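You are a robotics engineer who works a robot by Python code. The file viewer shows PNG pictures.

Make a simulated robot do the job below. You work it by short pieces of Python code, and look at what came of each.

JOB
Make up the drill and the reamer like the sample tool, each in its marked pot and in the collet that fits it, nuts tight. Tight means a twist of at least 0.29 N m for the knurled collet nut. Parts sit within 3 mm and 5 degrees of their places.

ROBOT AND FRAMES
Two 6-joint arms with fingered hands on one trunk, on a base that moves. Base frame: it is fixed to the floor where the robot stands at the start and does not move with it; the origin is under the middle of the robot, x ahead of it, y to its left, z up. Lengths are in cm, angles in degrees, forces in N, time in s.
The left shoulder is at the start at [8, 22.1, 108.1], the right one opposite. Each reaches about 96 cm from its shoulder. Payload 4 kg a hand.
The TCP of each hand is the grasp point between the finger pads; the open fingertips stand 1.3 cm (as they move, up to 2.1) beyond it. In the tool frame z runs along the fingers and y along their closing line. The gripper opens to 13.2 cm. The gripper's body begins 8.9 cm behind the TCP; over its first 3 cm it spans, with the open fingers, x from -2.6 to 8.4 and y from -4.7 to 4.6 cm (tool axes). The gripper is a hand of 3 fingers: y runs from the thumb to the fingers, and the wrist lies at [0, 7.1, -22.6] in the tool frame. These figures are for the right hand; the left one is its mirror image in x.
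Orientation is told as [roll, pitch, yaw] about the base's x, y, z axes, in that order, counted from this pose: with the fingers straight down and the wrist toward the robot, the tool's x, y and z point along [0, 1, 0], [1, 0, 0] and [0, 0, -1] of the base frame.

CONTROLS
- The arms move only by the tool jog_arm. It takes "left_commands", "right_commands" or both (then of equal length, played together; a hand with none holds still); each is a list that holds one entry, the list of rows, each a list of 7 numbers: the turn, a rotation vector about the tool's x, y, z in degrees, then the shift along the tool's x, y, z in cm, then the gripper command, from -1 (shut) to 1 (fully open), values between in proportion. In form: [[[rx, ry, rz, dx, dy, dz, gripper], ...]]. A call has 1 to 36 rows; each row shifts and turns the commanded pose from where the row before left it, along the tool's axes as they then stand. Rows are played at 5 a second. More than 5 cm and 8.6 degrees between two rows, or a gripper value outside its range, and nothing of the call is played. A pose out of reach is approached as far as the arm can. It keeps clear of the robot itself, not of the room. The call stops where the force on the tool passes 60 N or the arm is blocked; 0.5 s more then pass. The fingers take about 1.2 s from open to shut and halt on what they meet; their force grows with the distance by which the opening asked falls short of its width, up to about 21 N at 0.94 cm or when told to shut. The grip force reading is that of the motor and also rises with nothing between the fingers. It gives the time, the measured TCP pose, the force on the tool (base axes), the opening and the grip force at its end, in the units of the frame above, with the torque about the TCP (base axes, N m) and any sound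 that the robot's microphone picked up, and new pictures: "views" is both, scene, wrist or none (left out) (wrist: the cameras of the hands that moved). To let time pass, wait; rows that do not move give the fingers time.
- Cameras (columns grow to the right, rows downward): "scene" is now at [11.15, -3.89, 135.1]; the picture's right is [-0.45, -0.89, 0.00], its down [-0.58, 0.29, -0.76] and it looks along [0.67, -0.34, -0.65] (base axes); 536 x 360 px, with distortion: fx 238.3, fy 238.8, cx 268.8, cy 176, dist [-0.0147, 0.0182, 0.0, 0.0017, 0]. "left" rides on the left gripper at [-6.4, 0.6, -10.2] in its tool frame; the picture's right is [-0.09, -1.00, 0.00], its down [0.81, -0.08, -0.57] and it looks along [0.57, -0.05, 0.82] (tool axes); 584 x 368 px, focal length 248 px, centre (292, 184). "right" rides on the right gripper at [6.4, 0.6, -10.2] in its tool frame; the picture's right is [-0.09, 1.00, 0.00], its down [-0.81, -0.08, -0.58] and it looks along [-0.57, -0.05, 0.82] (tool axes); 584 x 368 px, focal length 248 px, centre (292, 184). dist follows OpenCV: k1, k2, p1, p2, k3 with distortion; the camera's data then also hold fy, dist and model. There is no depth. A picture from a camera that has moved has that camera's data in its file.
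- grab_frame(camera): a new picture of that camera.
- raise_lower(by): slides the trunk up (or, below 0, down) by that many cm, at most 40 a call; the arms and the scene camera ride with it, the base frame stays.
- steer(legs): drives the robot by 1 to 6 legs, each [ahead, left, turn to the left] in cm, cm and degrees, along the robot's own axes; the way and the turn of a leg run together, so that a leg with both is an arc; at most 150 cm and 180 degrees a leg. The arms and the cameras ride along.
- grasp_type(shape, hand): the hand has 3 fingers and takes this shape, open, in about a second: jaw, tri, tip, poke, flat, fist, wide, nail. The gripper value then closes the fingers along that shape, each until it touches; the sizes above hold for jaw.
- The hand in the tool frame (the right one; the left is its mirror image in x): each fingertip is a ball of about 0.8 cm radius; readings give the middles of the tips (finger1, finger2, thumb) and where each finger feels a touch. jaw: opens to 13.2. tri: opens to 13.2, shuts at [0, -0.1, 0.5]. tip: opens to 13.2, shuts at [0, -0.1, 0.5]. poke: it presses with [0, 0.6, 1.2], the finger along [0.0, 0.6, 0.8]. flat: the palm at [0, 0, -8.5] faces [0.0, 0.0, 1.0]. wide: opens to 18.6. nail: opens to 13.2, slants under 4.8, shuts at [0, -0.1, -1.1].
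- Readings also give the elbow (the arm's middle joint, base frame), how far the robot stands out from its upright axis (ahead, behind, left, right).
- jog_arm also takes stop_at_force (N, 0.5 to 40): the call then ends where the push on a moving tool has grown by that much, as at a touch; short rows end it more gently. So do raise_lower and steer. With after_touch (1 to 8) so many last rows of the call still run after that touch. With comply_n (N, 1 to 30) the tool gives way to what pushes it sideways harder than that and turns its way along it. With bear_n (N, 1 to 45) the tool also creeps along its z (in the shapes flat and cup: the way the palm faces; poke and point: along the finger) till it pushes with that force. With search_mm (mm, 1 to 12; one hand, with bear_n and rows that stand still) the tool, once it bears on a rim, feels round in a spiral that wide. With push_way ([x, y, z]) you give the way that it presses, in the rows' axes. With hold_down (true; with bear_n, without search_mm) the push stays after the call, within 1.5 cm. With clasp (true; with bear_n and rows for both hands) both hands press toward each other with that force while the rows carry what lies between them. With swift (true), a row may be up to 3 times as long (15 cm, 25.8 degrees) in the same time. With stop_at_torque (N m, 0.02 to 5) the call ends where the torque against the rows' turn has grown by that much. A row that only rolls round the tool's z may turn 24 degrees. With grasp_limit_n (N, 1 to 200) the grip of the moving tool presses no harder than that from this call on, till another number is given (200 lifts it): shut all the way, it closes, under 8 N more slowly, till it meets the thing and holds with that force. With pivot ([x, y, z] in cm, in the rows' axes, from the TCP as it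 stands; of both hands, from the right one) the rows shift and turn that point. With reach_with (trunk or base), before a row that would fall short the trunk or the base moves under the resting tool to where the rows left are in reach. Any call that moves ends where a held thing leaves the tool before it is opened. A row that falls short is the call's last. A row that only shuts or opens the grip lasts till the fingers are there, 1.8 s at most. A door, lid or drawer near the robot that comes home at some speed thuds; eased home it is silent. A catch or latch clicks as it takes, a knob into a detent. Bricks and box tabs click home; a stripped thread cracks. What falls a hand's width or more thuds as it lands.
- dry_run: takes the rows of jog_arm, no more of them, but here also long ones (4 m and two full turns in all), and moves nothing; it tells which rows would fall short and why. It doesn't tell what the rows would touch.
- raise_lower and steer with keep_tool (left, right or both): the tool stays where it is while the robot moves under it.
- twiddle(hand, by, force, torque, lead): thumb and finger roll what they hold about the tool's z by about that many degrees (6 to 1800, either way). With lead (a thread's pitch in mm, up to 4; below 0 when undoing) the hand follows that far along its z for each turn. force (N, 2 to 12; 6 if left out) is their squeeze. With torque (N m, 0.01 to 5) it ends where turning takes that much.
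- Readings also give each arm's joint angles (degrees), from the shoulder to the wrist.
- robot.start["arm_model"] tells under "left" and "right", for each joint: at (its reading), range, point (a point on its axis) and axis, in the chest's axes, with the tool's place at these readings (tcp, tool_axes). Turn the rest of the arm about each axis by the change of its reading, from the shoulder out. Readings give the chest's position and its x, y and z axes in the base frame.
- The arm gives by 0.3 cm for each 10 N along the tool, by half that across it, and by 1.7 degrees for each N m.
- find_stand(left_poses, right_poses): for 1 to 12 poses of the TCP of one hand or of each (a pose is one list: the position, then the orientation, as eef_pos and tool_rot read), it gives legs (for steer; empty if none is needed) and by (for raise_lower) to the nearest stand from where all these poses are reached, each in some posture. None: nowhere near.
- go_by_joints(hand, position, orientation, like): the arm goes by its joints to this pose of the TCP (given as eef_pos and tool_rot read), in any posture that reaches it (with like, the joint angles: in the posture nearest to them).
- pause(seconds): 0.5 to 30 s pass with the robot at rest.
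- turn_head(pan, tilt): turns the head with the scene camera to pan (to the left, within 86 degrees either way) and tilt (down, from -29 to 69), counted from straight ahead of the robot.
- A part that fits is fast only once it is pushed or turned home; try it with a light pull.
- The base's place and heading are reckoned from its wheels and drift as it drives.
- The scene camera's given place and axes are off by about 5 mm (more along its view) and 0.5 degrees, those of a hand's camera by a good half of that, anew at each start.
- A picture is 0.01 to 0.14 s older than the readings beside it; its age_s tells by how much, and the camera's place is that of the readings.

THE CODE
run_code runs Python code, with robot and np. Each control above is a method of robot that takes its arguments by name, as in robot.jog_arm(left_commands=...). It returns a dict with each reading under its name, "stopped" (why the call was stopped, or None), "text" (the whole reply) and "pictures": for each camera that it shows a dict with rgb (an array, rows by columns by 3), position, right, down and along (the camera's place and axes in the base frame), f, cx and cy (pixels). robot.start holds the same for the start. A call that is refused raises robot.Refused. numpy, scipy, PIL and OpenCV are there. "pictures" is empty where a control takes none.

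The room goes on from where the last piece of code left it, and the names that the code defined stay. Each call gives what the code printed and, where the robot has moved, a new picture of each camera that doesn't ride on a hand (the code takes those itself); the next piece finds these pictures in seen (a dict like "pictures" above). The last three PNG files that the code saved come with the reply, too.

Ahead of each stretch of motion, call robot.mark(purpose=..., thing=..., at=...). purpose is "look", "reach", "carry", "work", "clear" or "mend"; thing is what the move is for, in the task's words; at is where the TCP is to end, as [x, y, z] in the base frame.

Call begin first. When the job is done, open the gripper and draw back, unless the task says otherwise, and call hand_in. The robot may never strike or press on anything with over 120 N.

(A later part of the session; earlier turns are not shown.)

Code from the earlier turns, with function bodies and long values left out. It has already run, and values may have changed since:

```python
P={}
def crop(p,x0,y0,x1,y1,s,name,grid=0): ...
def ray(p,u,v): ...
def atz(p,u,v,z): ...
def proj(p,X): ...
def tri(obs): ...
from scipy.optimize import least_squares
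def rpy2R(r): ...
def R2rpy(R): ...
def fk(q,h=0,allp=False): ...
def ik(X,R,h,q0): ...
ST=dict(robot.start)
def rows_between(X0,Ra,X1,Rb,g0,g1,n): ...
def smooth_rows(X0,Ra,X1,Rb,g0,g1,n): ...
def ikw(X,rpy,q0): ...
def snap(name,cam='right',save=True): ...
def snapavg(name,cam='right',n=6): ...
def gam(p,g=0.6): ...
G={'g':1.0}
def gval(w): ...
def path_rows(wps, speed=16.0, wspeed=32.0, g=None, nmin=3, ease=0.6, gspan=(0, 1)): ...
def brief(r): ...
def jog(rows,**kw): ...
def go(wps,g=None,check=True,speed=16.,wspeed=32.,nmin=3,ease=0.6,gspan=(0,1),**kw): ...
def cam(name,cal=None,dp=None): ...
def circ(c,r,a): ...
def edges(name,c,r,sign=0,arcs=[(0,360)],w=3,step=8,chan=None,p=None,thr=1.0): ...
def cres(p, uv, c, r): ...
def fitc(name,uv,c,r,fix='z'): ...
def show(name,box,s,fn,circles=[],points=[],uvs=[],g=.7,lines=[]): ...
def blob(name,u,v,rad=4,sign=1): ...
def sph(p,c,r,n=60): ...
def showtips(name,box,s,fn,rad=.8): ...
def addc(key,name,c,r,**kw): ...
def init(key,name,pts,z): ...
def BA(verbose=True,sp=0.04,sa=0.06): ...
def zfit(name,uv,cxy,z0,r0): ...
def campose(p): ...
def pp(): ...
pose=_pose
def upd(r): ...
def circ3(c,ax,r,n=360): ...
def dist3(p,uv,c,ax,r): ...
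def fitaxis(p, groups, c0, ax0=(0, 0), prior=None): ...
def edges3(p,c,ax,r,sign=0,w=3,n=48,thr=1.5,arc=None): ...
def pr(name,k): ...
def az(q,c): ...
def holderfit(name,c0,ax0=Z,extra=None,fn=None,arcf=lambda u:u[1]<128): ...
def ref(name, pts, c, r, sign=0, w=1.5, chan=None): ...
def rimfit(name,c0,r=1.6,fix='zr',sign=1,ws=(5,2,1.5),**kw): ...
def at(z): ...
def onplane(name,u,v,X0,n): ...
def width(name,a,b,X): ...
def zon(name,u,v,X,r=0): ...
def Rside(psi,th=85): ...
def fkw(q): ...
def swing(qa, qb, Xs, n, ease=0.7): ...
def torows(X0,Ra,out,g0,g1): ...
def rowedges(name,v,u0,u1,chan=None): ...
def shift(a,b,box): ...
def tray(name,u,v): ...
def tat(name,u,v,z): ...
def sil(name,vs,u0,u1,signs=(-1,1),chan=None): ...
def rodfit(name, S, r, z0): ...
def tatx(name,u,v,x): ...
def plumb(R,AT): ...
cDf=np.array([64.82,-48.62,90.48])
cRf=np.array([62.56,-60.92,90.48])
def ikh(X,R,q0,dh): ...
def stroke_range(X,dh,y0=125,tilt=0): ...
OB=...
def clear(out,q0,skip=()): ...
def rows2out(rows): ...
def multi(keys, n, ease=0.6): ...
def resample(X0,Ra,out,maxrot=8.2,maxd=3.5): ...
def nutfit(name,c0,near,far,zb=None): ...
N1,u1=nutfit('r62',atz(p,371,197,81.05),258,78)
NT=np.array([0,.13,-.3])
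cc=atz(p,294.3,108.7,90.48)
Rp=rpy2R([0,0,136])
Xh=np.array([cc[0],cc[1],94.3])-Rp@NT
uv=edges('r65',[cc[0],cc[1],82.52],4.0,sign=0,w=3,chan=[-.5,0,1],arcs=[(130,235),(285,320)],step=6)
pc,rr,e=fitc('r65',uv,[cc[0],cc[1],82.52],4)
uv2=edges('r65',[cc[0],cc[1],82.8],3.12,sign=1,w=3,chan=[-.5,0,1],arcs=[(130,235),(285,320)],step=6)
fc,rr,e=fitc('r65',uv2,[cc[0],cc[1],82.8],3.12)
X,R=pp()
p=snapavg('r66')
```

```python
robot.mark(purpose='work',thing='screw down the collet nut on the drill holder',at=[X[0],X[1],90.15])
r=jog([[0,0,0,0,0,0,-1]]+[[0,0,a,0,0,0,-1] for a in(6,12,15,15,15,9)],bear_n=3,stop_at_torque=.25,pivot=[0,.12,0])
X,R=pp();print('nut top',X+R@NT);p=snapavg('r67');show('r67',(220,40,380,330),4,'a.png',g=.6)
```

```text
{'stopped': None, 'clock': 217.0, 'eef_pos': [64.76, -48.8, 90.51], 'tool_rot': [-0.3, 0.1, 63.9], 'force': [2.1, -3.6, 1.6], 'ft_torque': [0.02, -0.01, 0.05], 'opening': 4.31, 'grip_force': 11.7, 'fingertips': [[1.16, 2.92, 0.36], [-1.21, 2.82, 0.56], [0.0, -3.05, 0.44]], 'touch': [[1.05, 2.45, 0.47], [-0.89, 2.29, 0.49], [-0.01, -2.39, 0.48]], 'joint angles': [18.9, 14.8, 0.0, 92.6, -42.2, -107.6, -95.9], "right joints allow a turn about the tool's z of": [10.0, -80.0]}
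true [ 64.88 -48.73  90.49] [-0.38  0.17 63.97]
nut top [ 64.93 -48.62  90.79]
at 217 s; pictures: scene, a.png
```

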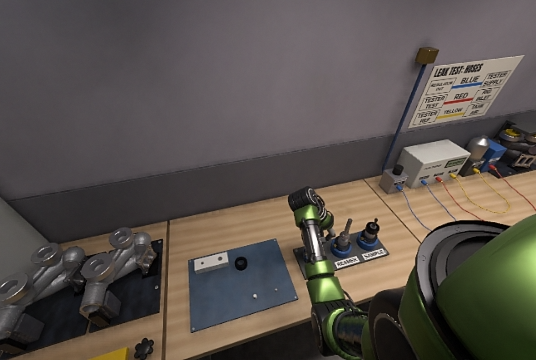

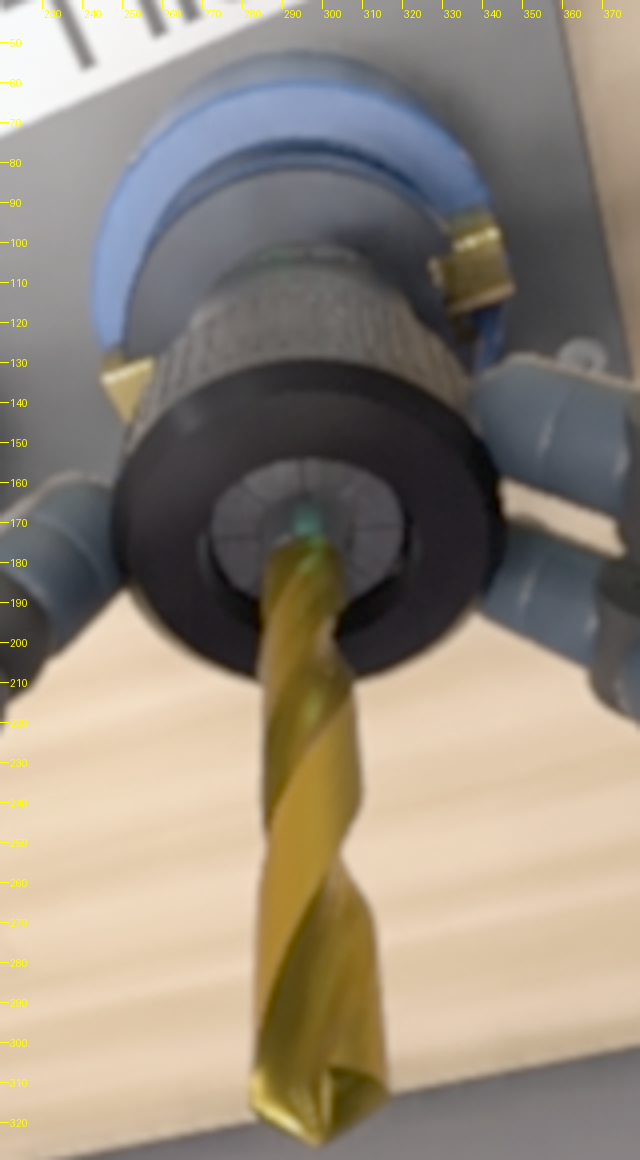

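```python
r=upd(robot.twiddle(hand='right',by=360,force=8,torque=0.4,lead=1.5));brief(r);print([l for l in r['text'].split('\n') if not l.startswith(('left','right_'))])
X,R=pp();p=snapavg('r68');show('r68',(220,40,380,330),4,'a.png',g=.6)
```

```text
{'stopped': None, 'clock': 278.6, 'eef_pos': [64.78, -48.53, 90.41], 'tool_rot': [-1.0, 0.0, 94.7], 'force': [0.2, 0.7, 0.7], 'mean force': [-0.34, -0.37, 0.01], 'ft_torque': [-0.03, 0.0, 0.0], 'opening': 5.58, 'grip_force': 0.1, 'fingertips': [[1.17, 3.56, 0.49], [-1.24, 3.62, 0.52], [0.01, -3.74, 0.42]], 'joint angles': [19.8, 8.7, 0.0, 100.5, -35.3, -89.2, -120.1], 'fingers rolled': 360.0, 'strokes': 8}
['clock: 278.6', 'trunk travel left (down, up): [-67.1, 16.9]', 'robot x, y, heading: [15.1, -5.06, 0.2]', 'stands out: [54.4, 29.0, 47.8, 51.0]', 'chest position: [15.33, -4.9, 141.84]', 'chest axes: [[1.0, 0.0007, -0.0014], [-0.0007, 1.0, 0.0002], [0.0014, -0.0002, 1.0]]', 'head pan, tilt: [-26.8, 40.8]', 'fingers rolled: 360.0', 'strokes: 8']
true [ 64.9  -48.58  90.32] [-1.19 -0.09 94.87]
at 279 s; pictures: scene, a.png
```

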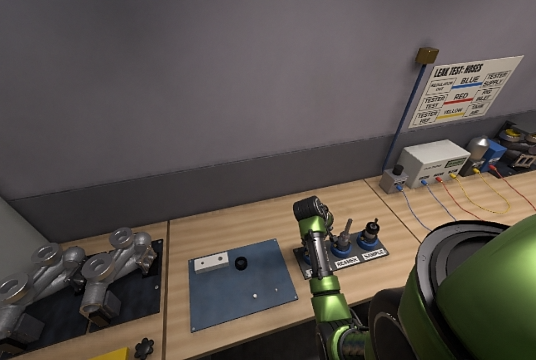

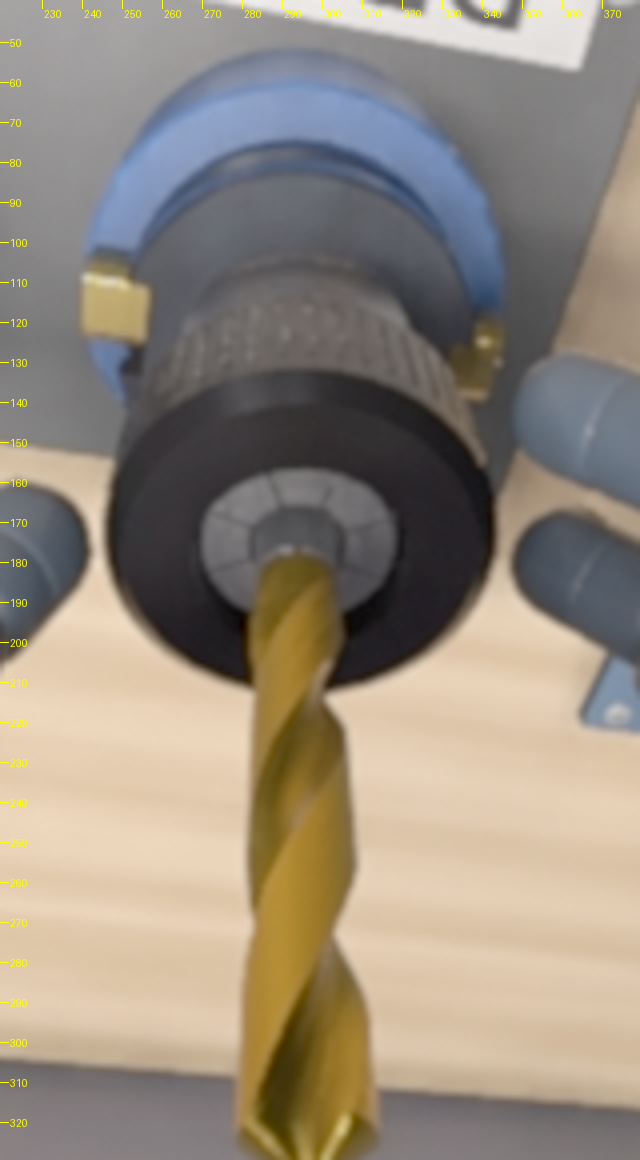

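```python
snapavg('r69'); snapavg('s69','scene')
show('r69',(0,0,584,368),2,'a.png')
show('s69',(200,90,460,280),4,'b.png')
```

```text
at 279 s; pictures: a.png, b.png
```

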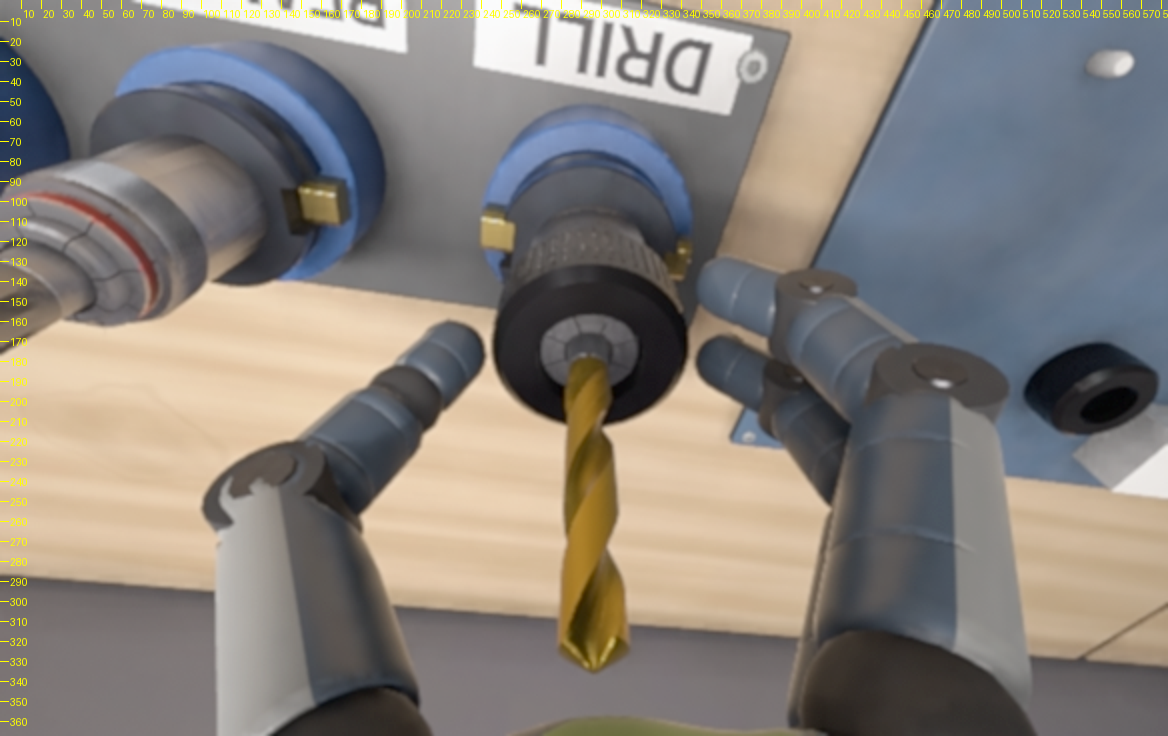

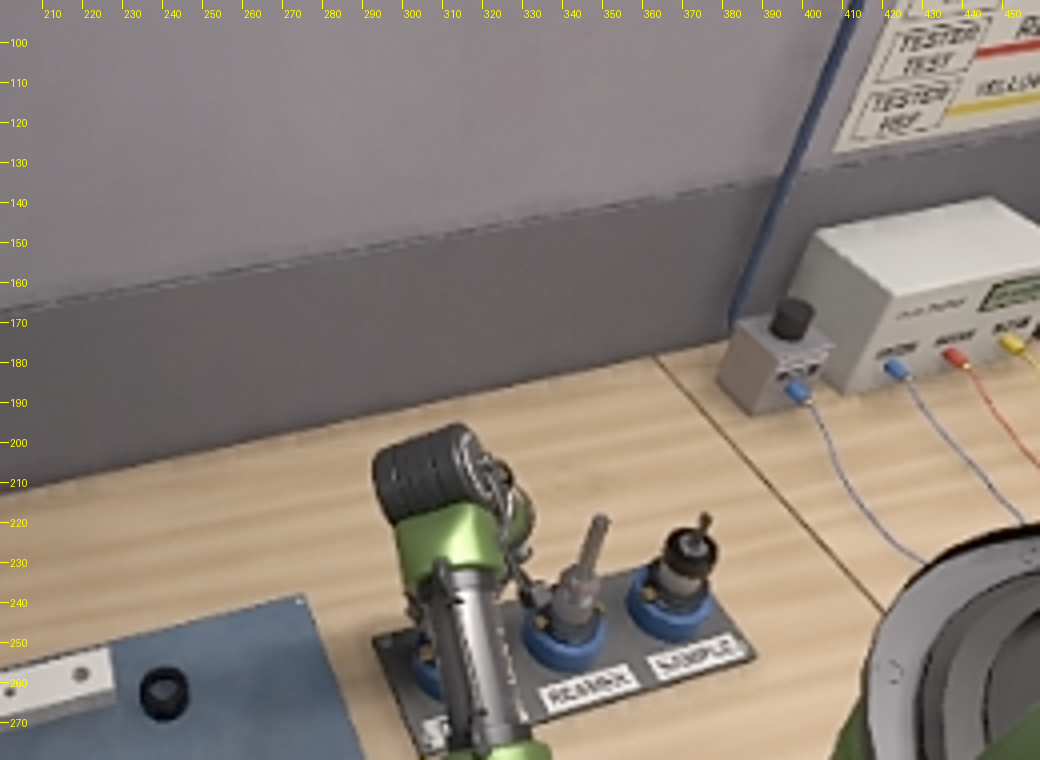

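```python
print(P.keys())
print(cDf,cRf)
for n in ['r67','r68','r69']:
    if n in P: print(n,P[n]['X'],R2rpy(P[n]['R']))
show('r69',(230,90,360,230),7,'a.png',circles=[(np.r_[cDf[:2],90.7-.26],2.5),(np.r_[cDf[:2],90.7-2.2],2.5),(np.r_[cDf[:2],90.7],1.36)],g=.5)
show('r69',(230,90,360,230),7,'b.png',g=.5)
```

```text
dict_keys(['scene', 'left', 'right', 's1', 's2', 'r1', 's3', 'r2', 's4', 'r3', 's5', 'r4', 'r5', 'r6', 'r7', 'r8', 'r9', 'r10', 'r11', 'r12', 'r13', 'r14', 'r15', 'r16', 'r17', 'r18', 'r19', 'r20', 'r21', 'r22', 'r23', 'r24', 'r25', 'r26', 'r27', 'r28', 'r29', 'r30', 'r31', 'r32', 'r33', 's6', 'r34', 'r35', 'r36', 'r37', 'r38', 'r39', 'r40', 'r41', 'r42', 'r43', 'r44', 'r45', 'r46', 'r47', 'r48', 'r49', 'r50', 'r51', 'r52', 'r53', 'r54', 'r55', 'r56', 'r57', 'r58', 'r59', 'r60', 'r61', 'r62', 'r63', 'r64', 'r65', 'r66', 'r67', 'r68', 'r69', 's69'])
[ 64.82 -48.62  90.48] [ 62.56 -60.92  90.48]
r67 [ 64.88 -48.73  90.49] [-0.38  0.17 63.97]
r68 [ 64.9  -48.58  90.32] [-1.19 -0.09 94.87]
r69 [ 64.9  -48.58  90.32] [-1.19 -0.09 94.87]
at 279 s; pictures: a.png, b.png
```

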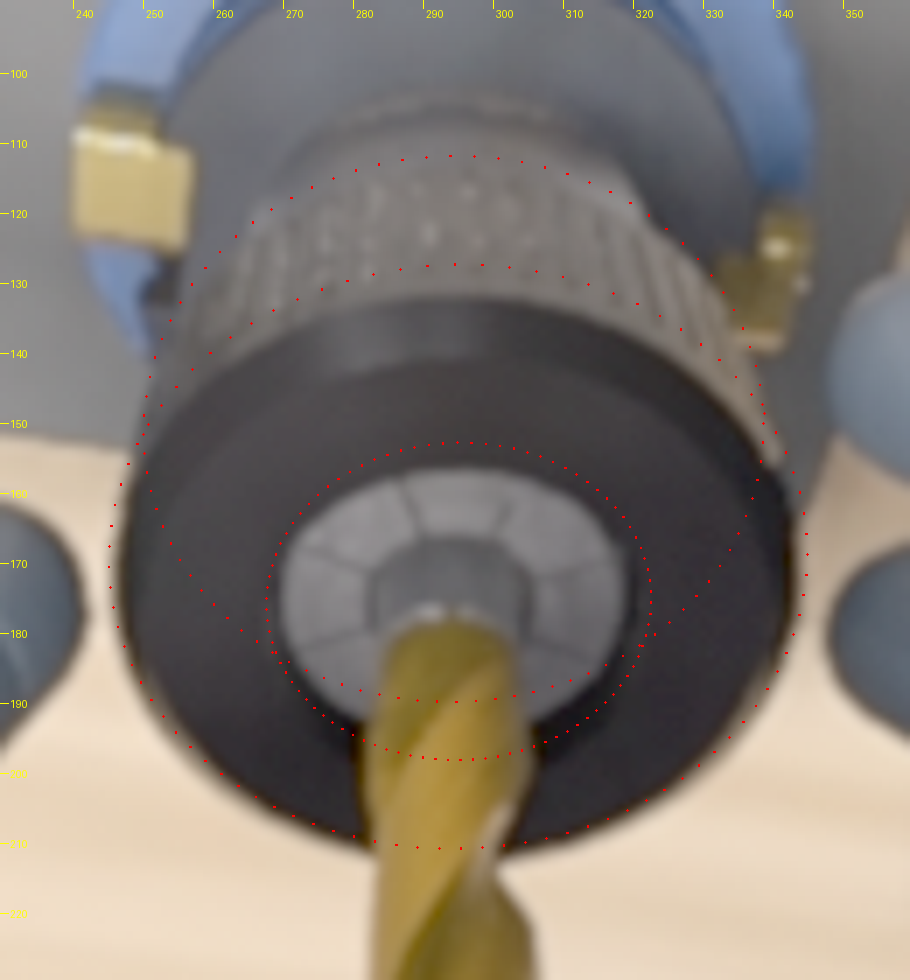

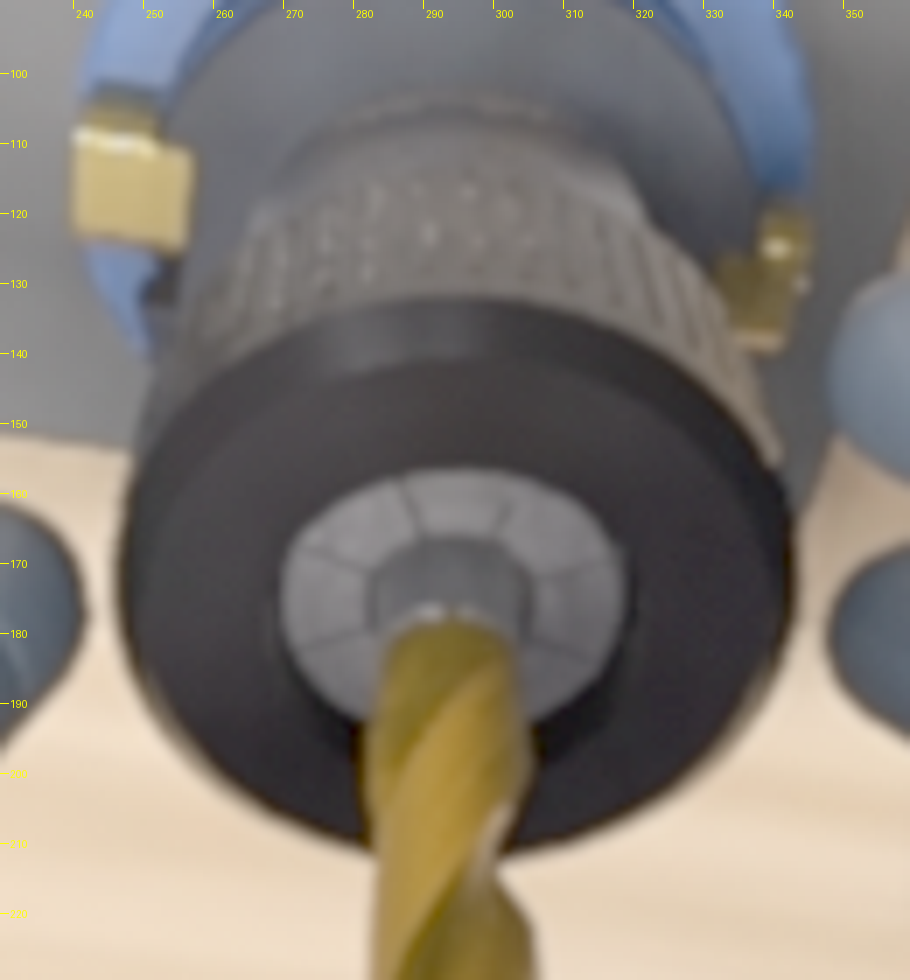

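```python
for n in ['r63','r64','r65','r66','r67']:
    print(n,P[n]['X'],R2rpy(P[n]['R']))
show('r67',(230,90,360,230),7,'a.png',g=.4)
show('r69',(230,90,360,230),7,'b.png',g=.4)
cS=np.array([60.3,-73.2,90.48])
for n in P:
    if n[0]=='r' and n!='right':
        p=cam(n);d=cS-p['position']
        if d@p['along']>0:
            uv=proj(p,cS)
            if 10<uv[0]<574 and 10<uv[1]<358: print(n,np.linalg.norm(d).round(1),uv.round(),np.degrees(np.arcsin(-d[2]/np.linalg.norm(d))).round())
```

```text
r63 [ 76.98 -29.79  80.75] [ -0.16  -0.04 148.47]
r64 [ 64.85 -48.9  100.98] [  0.6   -0.01 135.92]
r65 [ 64.99 -48.66  94.15] [ -0.16   0.19 135.86]
r66 [ 64.96 -48.48  90.58] [ -0.11   0.17 135.91]
r67 [ 64.88 -48.73  90.49] [-0.38  0.17 63.97]
r1 31.1 [135. 158.] 48.0
r8 17.4 [52. 81.] 47.0
r13 18.7 [70. 74.] 50.0
r23 18.6 [83. 73.] 51.0
r24 16.1 [21. 90.] 43.0
r25 16.1 [22. 90.] 43.0
r50 23.7 [445. 214.] 38.0
r51 22.8 [442. 206.] 37.0
r52 20.3 [463. 155.] 27.0
r53 20.3 [463. 155.] 27.0
at 279 s; pictures: a.png, b.png
```

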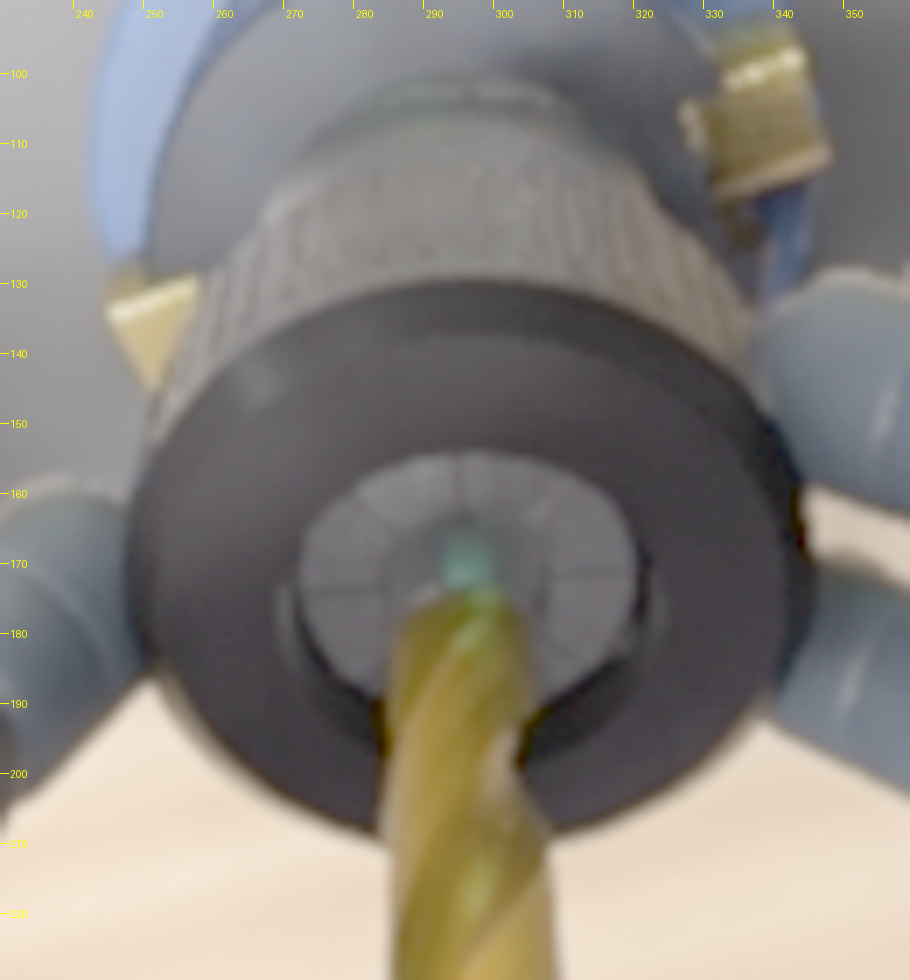

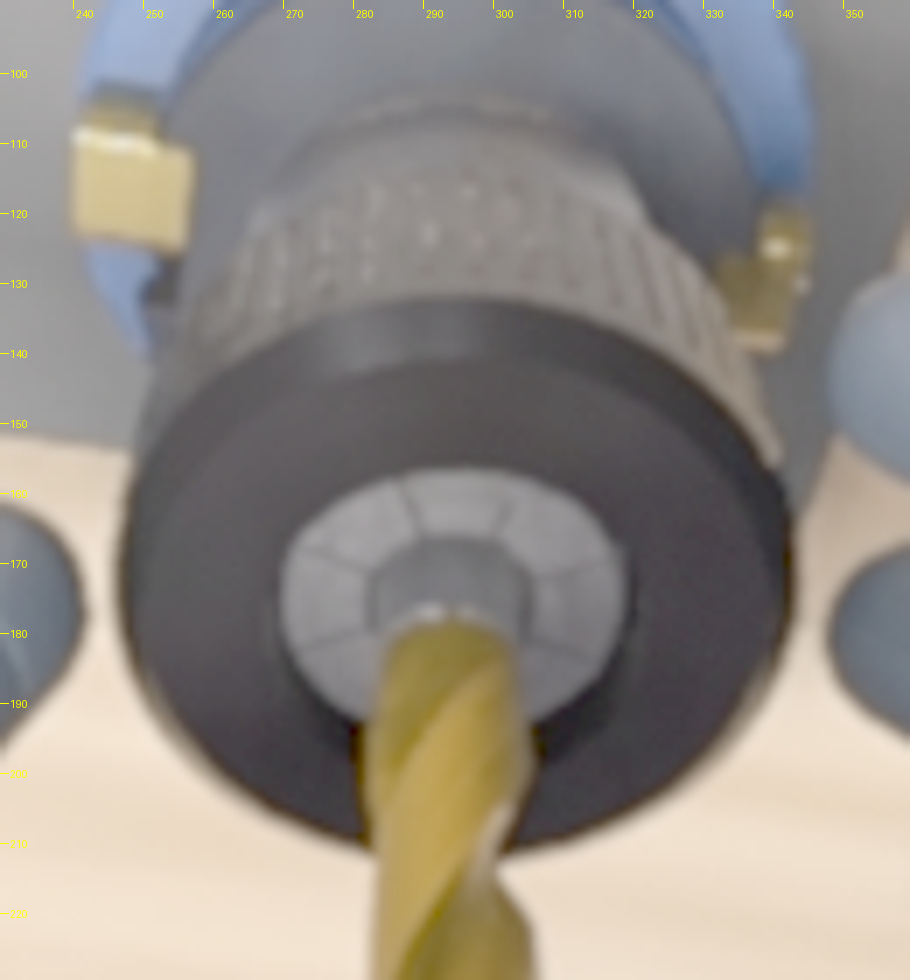

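```python
for n in ['r67','r69']:
    p=cam(n);im=p['rgb'].astype(float)
    u=296 if n=='r67' else 294
    col=im[120:215,u-2:u+3].mean(1)
    g=np.gradient(col.mean(1));yb=np.gradient(col[:,0]-col[:,2])
    def pk(a,lo,hi,s):
        i=lo-120+np.argmax(s*a[lo-120:hi-120]);y=s*a[i-1:i+2];return round(120+i+(y[0]-y[2])/(2*(y[0]-2*y[1]+y[2])),2)
    print(n,'band/dark',pk(g,125,137,-1),'hole near',pk(g,150,161,1),'shank base',pk(g,160,170,-1),'gold',pk(yb,170,185,1))
show('r13',(30,40,120,120),9,'a.png',g=.4)
show('r50',(410,170,500,250),9,'b.png',g=.4)
show('r24',(0,50,90,130),9,'c.png',g=.4)
```

```text
r67 band/dark 128.97 hole near 154.39 shank base 162.01 gold 173.56
r69 band/dark 131.58 hole near 156.93 shank base 165.73 gold 177.9
at 279 s; pictures: a.png, b.png, c.png
```

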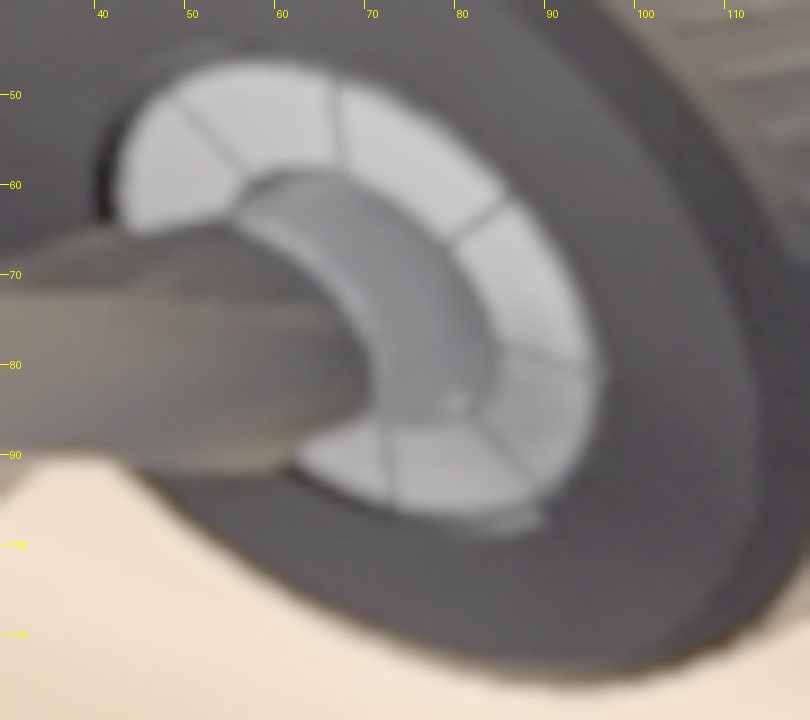

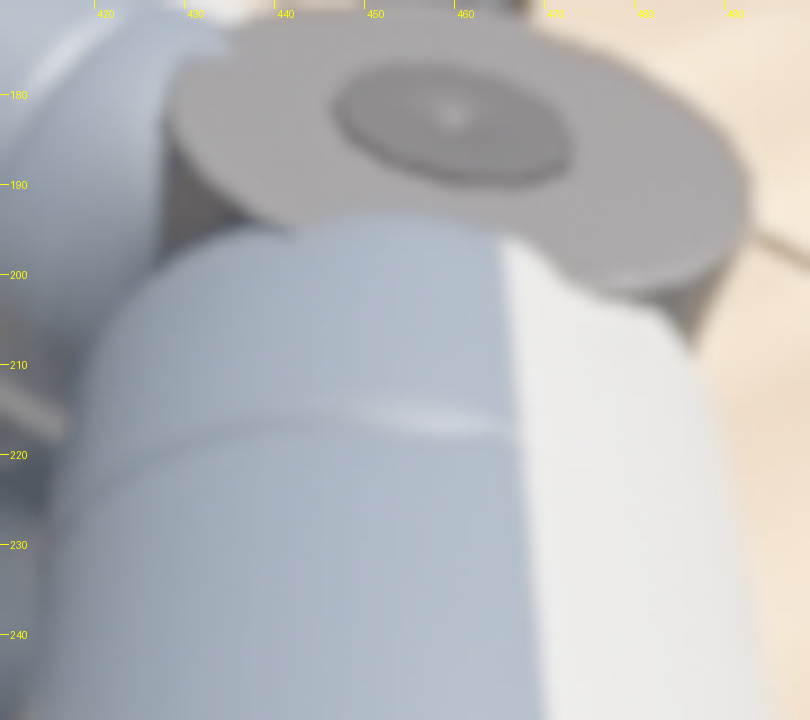

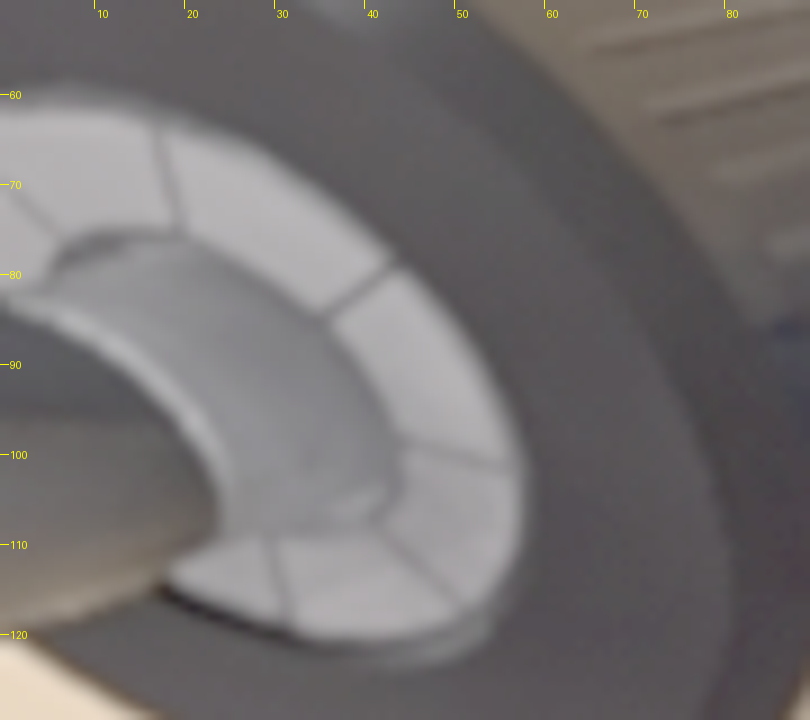

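```python
for dh in (0,6,10,12,14,15,16):
    print(dh,'D',stroke_range(np.r_[cDf[:2],90.2],dh),'R',stroke_range(np.r_[cRf[:2],90.8],dh),'N1',ikh(np.r_[N1[:2],80.75],[0,0,148],np.array(ST['right_joint angles']),dh))
print(OB)
```

```text
0 D (145, 55, 'minJ6', -112, 'minJ4', 88, 'J7', -171, -88) R (125, 35, 'minJ6', -113, 'minJ4', 75, 'J7', -163, -81) N1 (array([ -11.76,   14.1 ,    0.  ,   76.95,  -29.86,  -63.35, -129.25]), np.float64(8.869399638505839e-11))
6 D (145, 45, 'minJ6', -110, 'minJ4', 77, 'J7', -169, -73) R (125, 15, 'minJ6', -114, 'minJ4', 59, 'J7', -161, -56) N1 (array([ -11.76,   16.09,    0.  ,   63.98,  -33.37,  -53.99, -122.52]), np.float64(3.857263786688905e-14))
10 D (145, 25, 'minJ6', -113, 'minJ4', 64, 'J7', -168, -51) R (125, -15, 'minJ6', -114, 'minJ4', 39, 'J7', -159, -24) N1 (array([ -11.76,   19.03,    0.  ,   52.56,  -37.43,  -47.06, -116.16]), np.float64(8.791014295639663e-11))
12 D (145, 15, 'minJ6', -113, 'minJ4', 56, 'J7', -168, -40) R (125, -205, 'minJ6', -108, 'minJ4', 24, 'J7', -158, 156) N1 (array([ -11.76,   21.34,    0.  ,   45.25,  -40.56,  -43.18, -111.72]), np.float64(8.456177906066084e-14))
14 D (145, -195, 'minJ6', -114, 'minJ4', 44, 'J7', -167, 160) R (125, -5, 'minJ6', -100, 'minJ4', 21, 'J7', -157, -28) N1 (array([ -11.76,   24.8 ,    0.  ,   35.65,  -45.4 ,  -38.68, -105.33]), np.float64(1.7668649808772562e-11))
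15 D (145, -195, 'minJ6', -112, 'minJ4', 41, 'J7', -167, 159) R (125, 5, 'minJ6', -95, 'minJ4', 20, 'J7', -156, -35) N1 (array([ -11.76,   27.51,    0.  ,   28.83,  -49.37,  -35.9 , -100.34]), np.float64(8.358219493993893e-14))
16 D (145, -195, 'minJ6', -109, 'minJ4', 36, 'J7', -167, 159) R (125, 15, 'minJ6', -91, 'minJ4', 22, 'J7', -156, -43) N1 (array([-11.76,  33.97,   0.  ,  14.19, -59.45, -31.11, -88.27]), np.float64(7.132776480477527e-14))
{'drill': ([64.82, -48.6], 98, 0.5), 'reamer': ([62.56, -60.92], 99.1, 0.8), 'sample': ([60.3, -73.2], 95, 0.8), 'hD': ([64.82, -48.6], 90.5, 2.5), 'hR': ([62.56, -60.92], 90.5, 2.5), 'hS': ([60.3, -73.2], 90.5, 2.6), 'blk': ([80, -11], 81.7, 7), 'table': ([70, -30], 79.9, 40)}
at 279 s; pictures: none, as the robot has not moved
```

```python
robot.mark(purpose="work",thing="drill's collet nut",at=[64.8,-48.6,90.3])
r=upd(robot.raise_lower(by=15,keep_tool='right'));brief(r);print(r['chest position'],r['trunk travel left (down, up)'])
X,R=pp();snapavg('r70')
show('r70',(0,0,584,368),2,'a.png')
```

```text
{'stopped': None, 'clock': 281.5, 'eef_pos': [64.75, -48.52, 90.36], 'tool_rot': [-0.9, -0.1, 94.7], 'force': [-0.3, 0.0, 1.5], 'ft_torque': [0.0, -0.01, 0.0], 'opening': 5.58, 'grip_force': 0.0, 'fingertips': [[1.17, 3.56, 0.49], [-1.24, 3.62, 0.52], [0.01, -3.74, 0.42]], 'joint angles': [19.8, 8.7, 0.0, 75.4, -38.3, -69.1, -105.0]}
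[15.39, -4.87, 156.75] [-82.1, 1.9]
true [ 64.75 -48.64  90.26] [-0.9  -0.13 94.9 ]
at 281 s; pictures: scene, a.png
```

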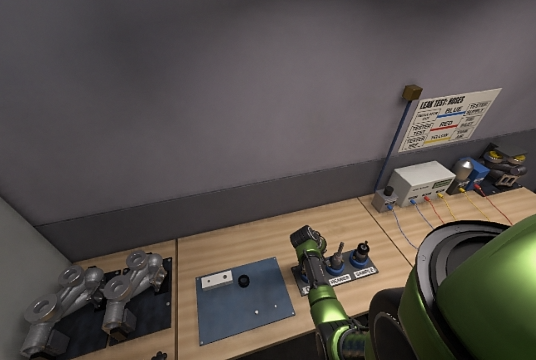

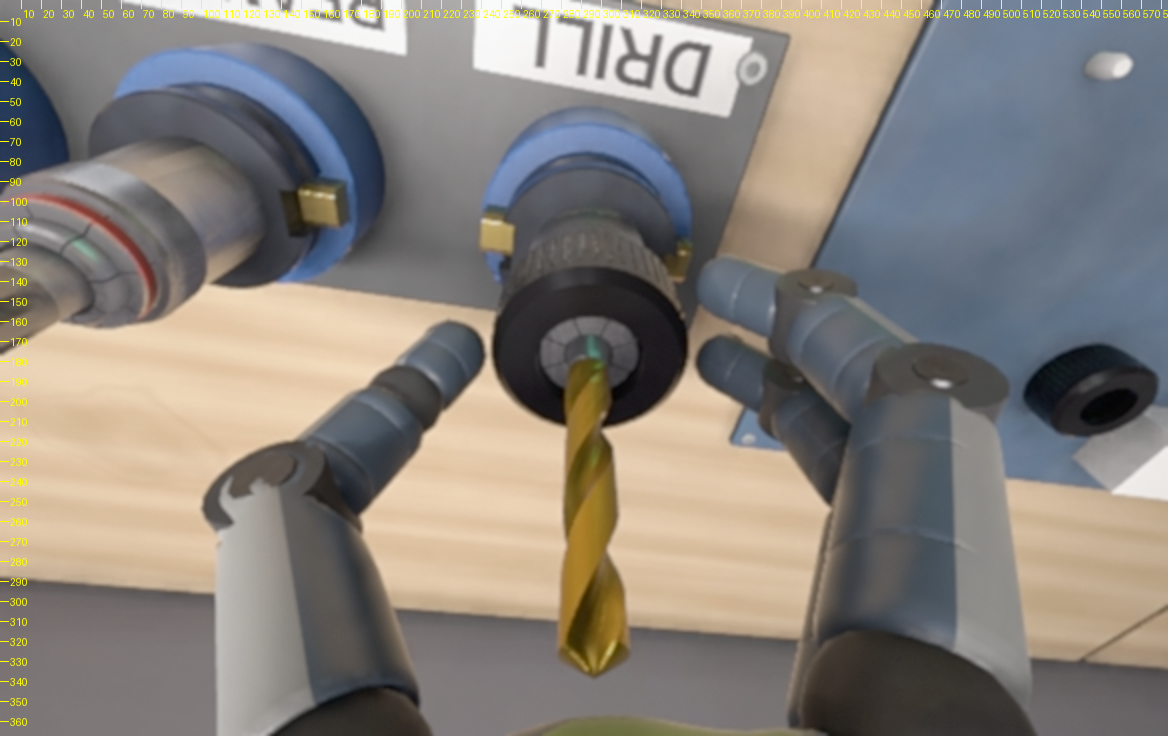

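```python
def nutpose(name,c0,show_=None):
    p=cam(name);X,R=P[name]['X'],P[name]['R'];c=np.array(c0,float)
    near=np.degrees(np.arctan2(*(p['position']-c)[[1,0]]))
    for w in (4,2,1.5):
        u1=edges(name,c-[0,0,.5],2.45,sign=1,w=w,arcs=[(near-60,near+60)],step=6)
        u2=edges(name,c-[0,0,.3],2.45,sign=1,w=w,arcs=[(near+125,near+160),(near+200,near+235)],step=5)
        s=least_squares(lambda v:np.r_[cres(p,u1,np.r_[v[:2],c[2]-.5],v[2]),cres(p,u2,np.r_[v[:2],c[2]-.3],v[2])],[c[0],c[1],2.45],loss='soft_l1',f_scale=.3);c[:2]=s.x[:2]
    print(name,c,'r',s.x[2].round(3),'res',np.median(np.abs(s.fun)).round(2),'tool',R.T@(c-X))
    if show_: show(name,(230,90,360,230),6,show_,uvs=np.vstack([u1,u2]),g=.5)
    return c
for n in ['r64','r65','r66']:
    nutpose(n,P[n]['X']+P[n]['R']@NT)
nutpose('r67',np.r_[cDf[:2],90.87]);nutpose('r69',np.r_[cDf[:2],90.72]);nutpose('r70',np.r_[cDf[:2],90.68],'a.png')
rows=[[0,0,11.4,0,0,0,-1]]*25
print(robot.dry_run(right_commands=[rows])['text'])
```

```text
r64 [ 64.8  -48.82 101.28] r 2.445 res 0.27 tool [-0.02  0.08 -0.3 ]
r65 [ 64.95 -48.57  94.45] r 2.471 res 0.18 tool [-0.04  0.09 -0.3 ]
r66 [ 64.96 -48.4   90.88] r 2.473 res 0.2 tool [-0.05  0.05 -0.3 ]
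r67 [ 64.95 -48.72  90.87] r 2.451 res 0.24 tool [-0.06  0.04 -0.37]
r69 [ 65.06 -48.64  90.72] r 2.455 res 0.17 tool [-0.17 -0.07 -0.39]
r70 [ 64.95 -48.72  90.68] r 2.462 res 0.17 tool [-0.21 -0.09 -0.42]
every row is in reach
right fingertips at the last pose, as now bent (base frame): [[60.9, -49.1, 89.8], [61.4, -46.7, 89.8], [68.3, -49.2, 90.0]]
at 281 s; pictures: scene, a.png
```

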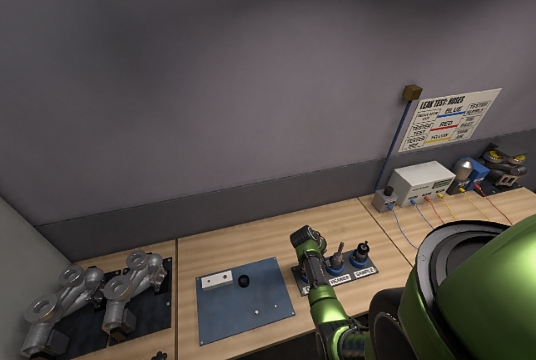

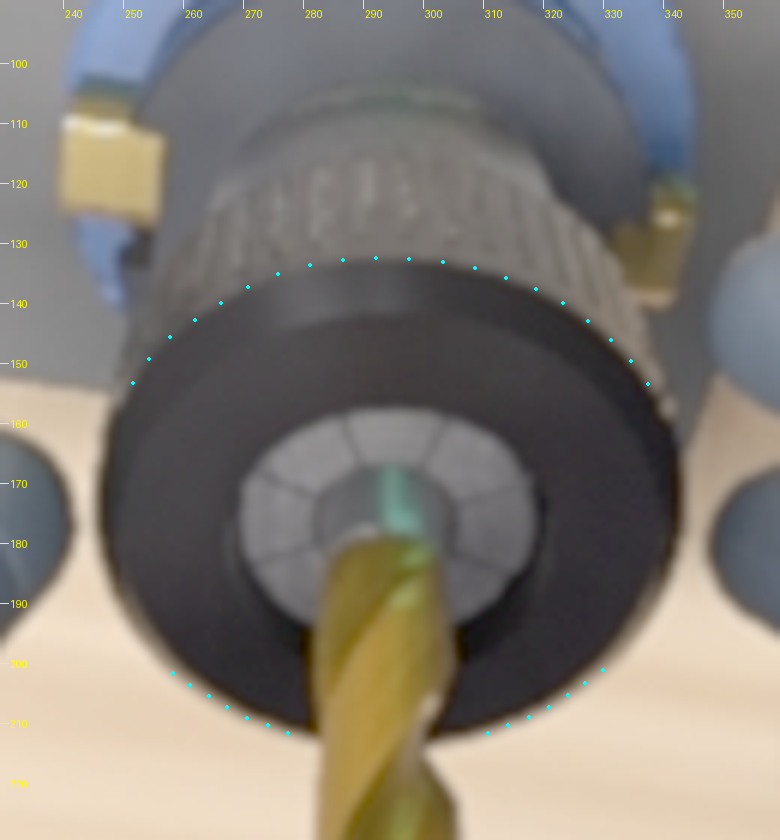

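```python
robot.mark(purpose="work",thing="drill's collet nut",at=[64.9,-48.7,90.2])
G['g']=gval(5.6)
rows=[[0,.45,0,-.08,-.08,0,gval(5.6)],[0,.45,0,-.08,-.08,0,gval(5.2)],[0,0,0,0,0,0,-1]]
r=jog(rows,grasp_limit_n=12)
X,R=pp()
def stroke(total,step=11.5,pitch=.15,g=-1,piv=(0,.08,0),**kw):
    n=int(np.ceil(abs(total)/step))+1;w=np.r_[.4,.8,np.ones(n-4),.8,.4] if n>4 else np.ones(n);w=w/w.sum()*total
    rows=[[0,0,float(a),0,0,float(a*pitch/360),g] for a in w]
    return jog(rows,pivot=list(piv),**kw)
print(np.linalg.norm(r['right_force']))
if np.linalg.norm(r['right_force'])<8:
    r=stroke(283,stop_at_torque=.15)
    X,R=pp();snapavg('r71');show('r71',(0,0,584,368),2,'a.png')
```

```text
{'stopped': None, 'clock': 283.2, 'eef_pos': [64.9, -48.6, 90.21], 'tool_rot': [0.0, 0.0, 94.8], 'force': [-0.4, -0.5, -0.5], 'ft_torque': [0.04, -0.02, -0.02], 'opening': 4.24, 'grip_force': 12.1, 'fingertips': [[1.22, 3.02, 0.45], [-1.2, 2.91, 0.48], [0.04, -3.09, 0.43]], 'touch': [[0.94, 2.52, 0.56], [-0.92, 2.28, 0.51], [-0.08, -2.34, 0.42]], 'joint angles': [19.7, 9.5, 0.0, 74.3, -38.6, -69.5, -105.1], "right joints allow a turn about the tool's z of": [290.0, -50.0]}
true [ 64.94 -48.84  90.24] [-0.17  0.06 94.85]
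0.812403840463596
{'stopped': None, 'clock': 289.0, 'eef_pos': [64.89, -48.5, 90.23], 'tool_rot': [-0.2, -0.1, 171.6], 'force': [-1.9, 3.5, 0.2], 'ft_torque': [0.04, 0.02, 0.04], 'opening': 4.16, 'grip_force': 12.6, 'fingertips': [[1.18, 3.07, 0.6], [-1.15, 2.77, 0.64], [0.04, -3.09, 0.43]], 'touch': [[0.9, 2.43, 0.67], [-0.88, 2.27, 0.59], [-0.02, -2.26, 0.41]], 'joint angles': [30.7, 4.3, 0.0, 80.7, 19.0, -48.9, 149.9], "right joints allow a turn about the tool's z of": [10.0, -330.0]}
true [ 64.88 -48.55  90.26] [ -0.28  -0.29 171.68]
at 289 s; pictures: scene, a.png
```

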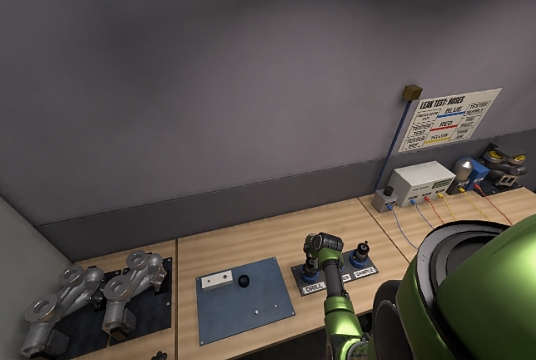

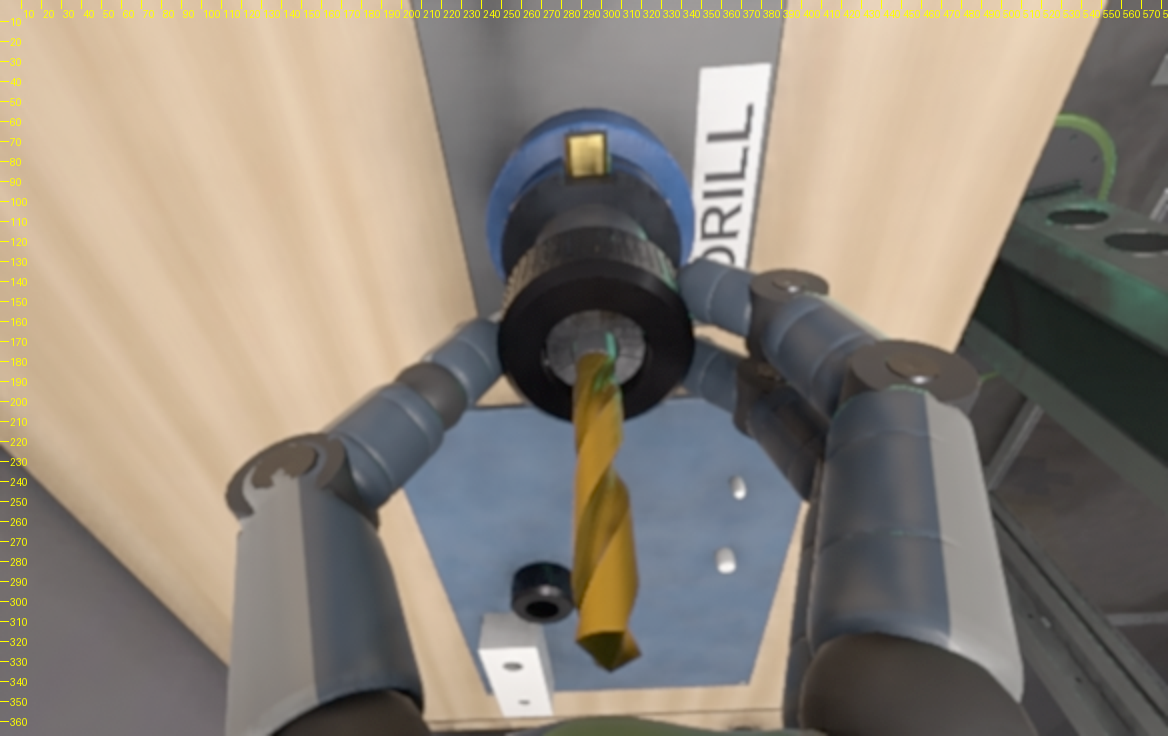

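```python
robot.mark(purpose="work",thing="drill's collet nut",at=[64.9,-48.6,90.1])
def windback(total,w=7.0,step=17,piv=(0,.08,0)):
    n=int(np.ceil(abs(total)/step))+2;ww=np.r_[.3,.7,np.ones(n-4),.7,.3];ww=ww/ww.sum()*total
    gs=np.r_[np.full(n-3,w),w-.3,w-.7,w-1.1]
    rows=[[0,0,0,0,0,0,gval(w-.8)]]+[[0,0,-float(a),0,0,0,gval(x)] for a,x in zip(ww,gs)]
    return jog(rows,pivot=list(piv))
r=windback(328);X,R=pp();snapavg('r72');nutpose('r72',np.r_[cDf[:2],90.6],'a.png')
```

```text
{'stopped': None, 'clock': 295.5, 'eef_pos': [64.95, -48.67, 90.3], 'tool_rot': [0.1, -0.2, 139.8], 'force': [-0.4, 0.5, 0.1], 'ft_torque': [-0.02, -0.03, 0.0], 'opening': 5.96, 'grip_force': 0.1, 'fingertips': [[1.19, 3.76, 0.53], [-1.15, 3.81, 0.55], [-0.01, -3.88, 0.37]], 'joint angles': [25.3, 4.1, 0.0, 81.1, -13.2, -47.0, -159.2], "right joints allow a turn about the tool's z of": [340.0, 0.0]}
true [ 65.05 -48.71  90.4 ] [  0.07  -0.13 139.63]
r72 [ 64.99 -48.45  90.6 ] r 2.477 res 0.14 tool [-0.16  0.21 -0.2 ]
at 295 s; pictures: scene, a.png
```

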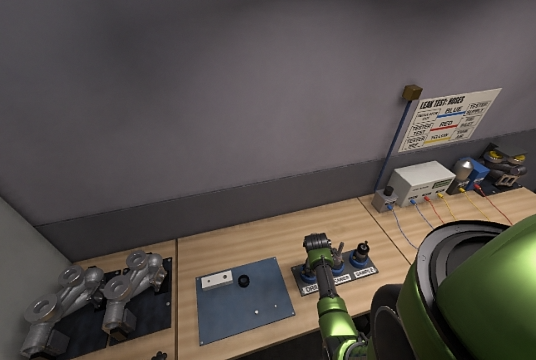

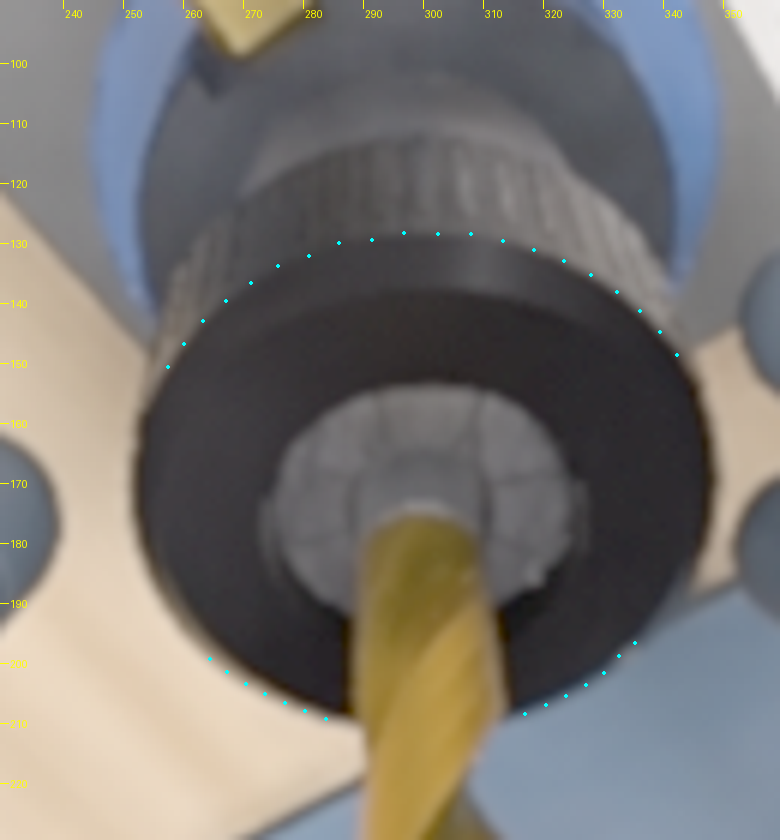

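```python
robot.mark(purpose="work",thing="drill's collet nut",at=[64.9,-48.6,90.1])
r=jog([[0,0,0,-.06,.1,.15,gval(5.2)],[0,0,0,0,0,0,-1]],grasp_limit_n=12)
if np.linalg.norm(r['right_force'])<8:
    r=stroke(328,stop_at_torque=.15)
    X,R=pp();snapavg('r73');show('r73',(150,40,450,260),4,'a.png')
```

```text
{'stopped': None, 'clock': 297.0, 'eef_pos': [64.99, -48.61, 90.25], 'tool_rot': [0.0, -0.2, 139.8], 'force': [0.2, -1.1, -0.2], 'ft_torque': [0.05, -0.01, 0.02], 'opening': 4.41, 'grip_force': 12.4, 'fingertips': [[1.15, 3.14, 0.56], [-1.21, 2.99, 0.42], [-0.03, -2.94, 0.36]], 'touch': [[0.86, 2.51, 0.42], [-0.97, 2.45, 0.51], [0.12, -2.26, 0.37]], 'joint angles': [25.2, 4.0, 0.0, 80.9, -13.3, -46.8, -159.1], "right joints allow a turn about the tool's z of": [340.0, 0.0]}
{'stopped': None, 'clock': 303.6, 'eef_pos': [64.98, -48.45, 90.17], 'tool_rot': [-0.3, 0.1, 171.5], 'force': [-1.3, 4.1, -0.9], 'ft_torque': [0.04, 0.09, 0.04], 'opening': 4.3, 'grip_force': 11.9, 'fingertips': [[1.17, 3.0, 0.53], [-1.25, 2.99, 0.53], [0.02, -2.84, 0.35]], 'touch': [[0.81, 2.56, 0.48], [-1.01, 2.39, 0.53], [0.06, -2.29, 0.34]], 'joint angles': [30.8, 4.2, 0.0, 80.5, 19.4, -48.4, 149.6], "right joints allow a turn about the tool's z of": [10.0, -330.0]}
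true [ 64.96 -48.53  90.14] [ -0.4    0.13 171.59]
at 304 s; pictures: scene, a.png
```

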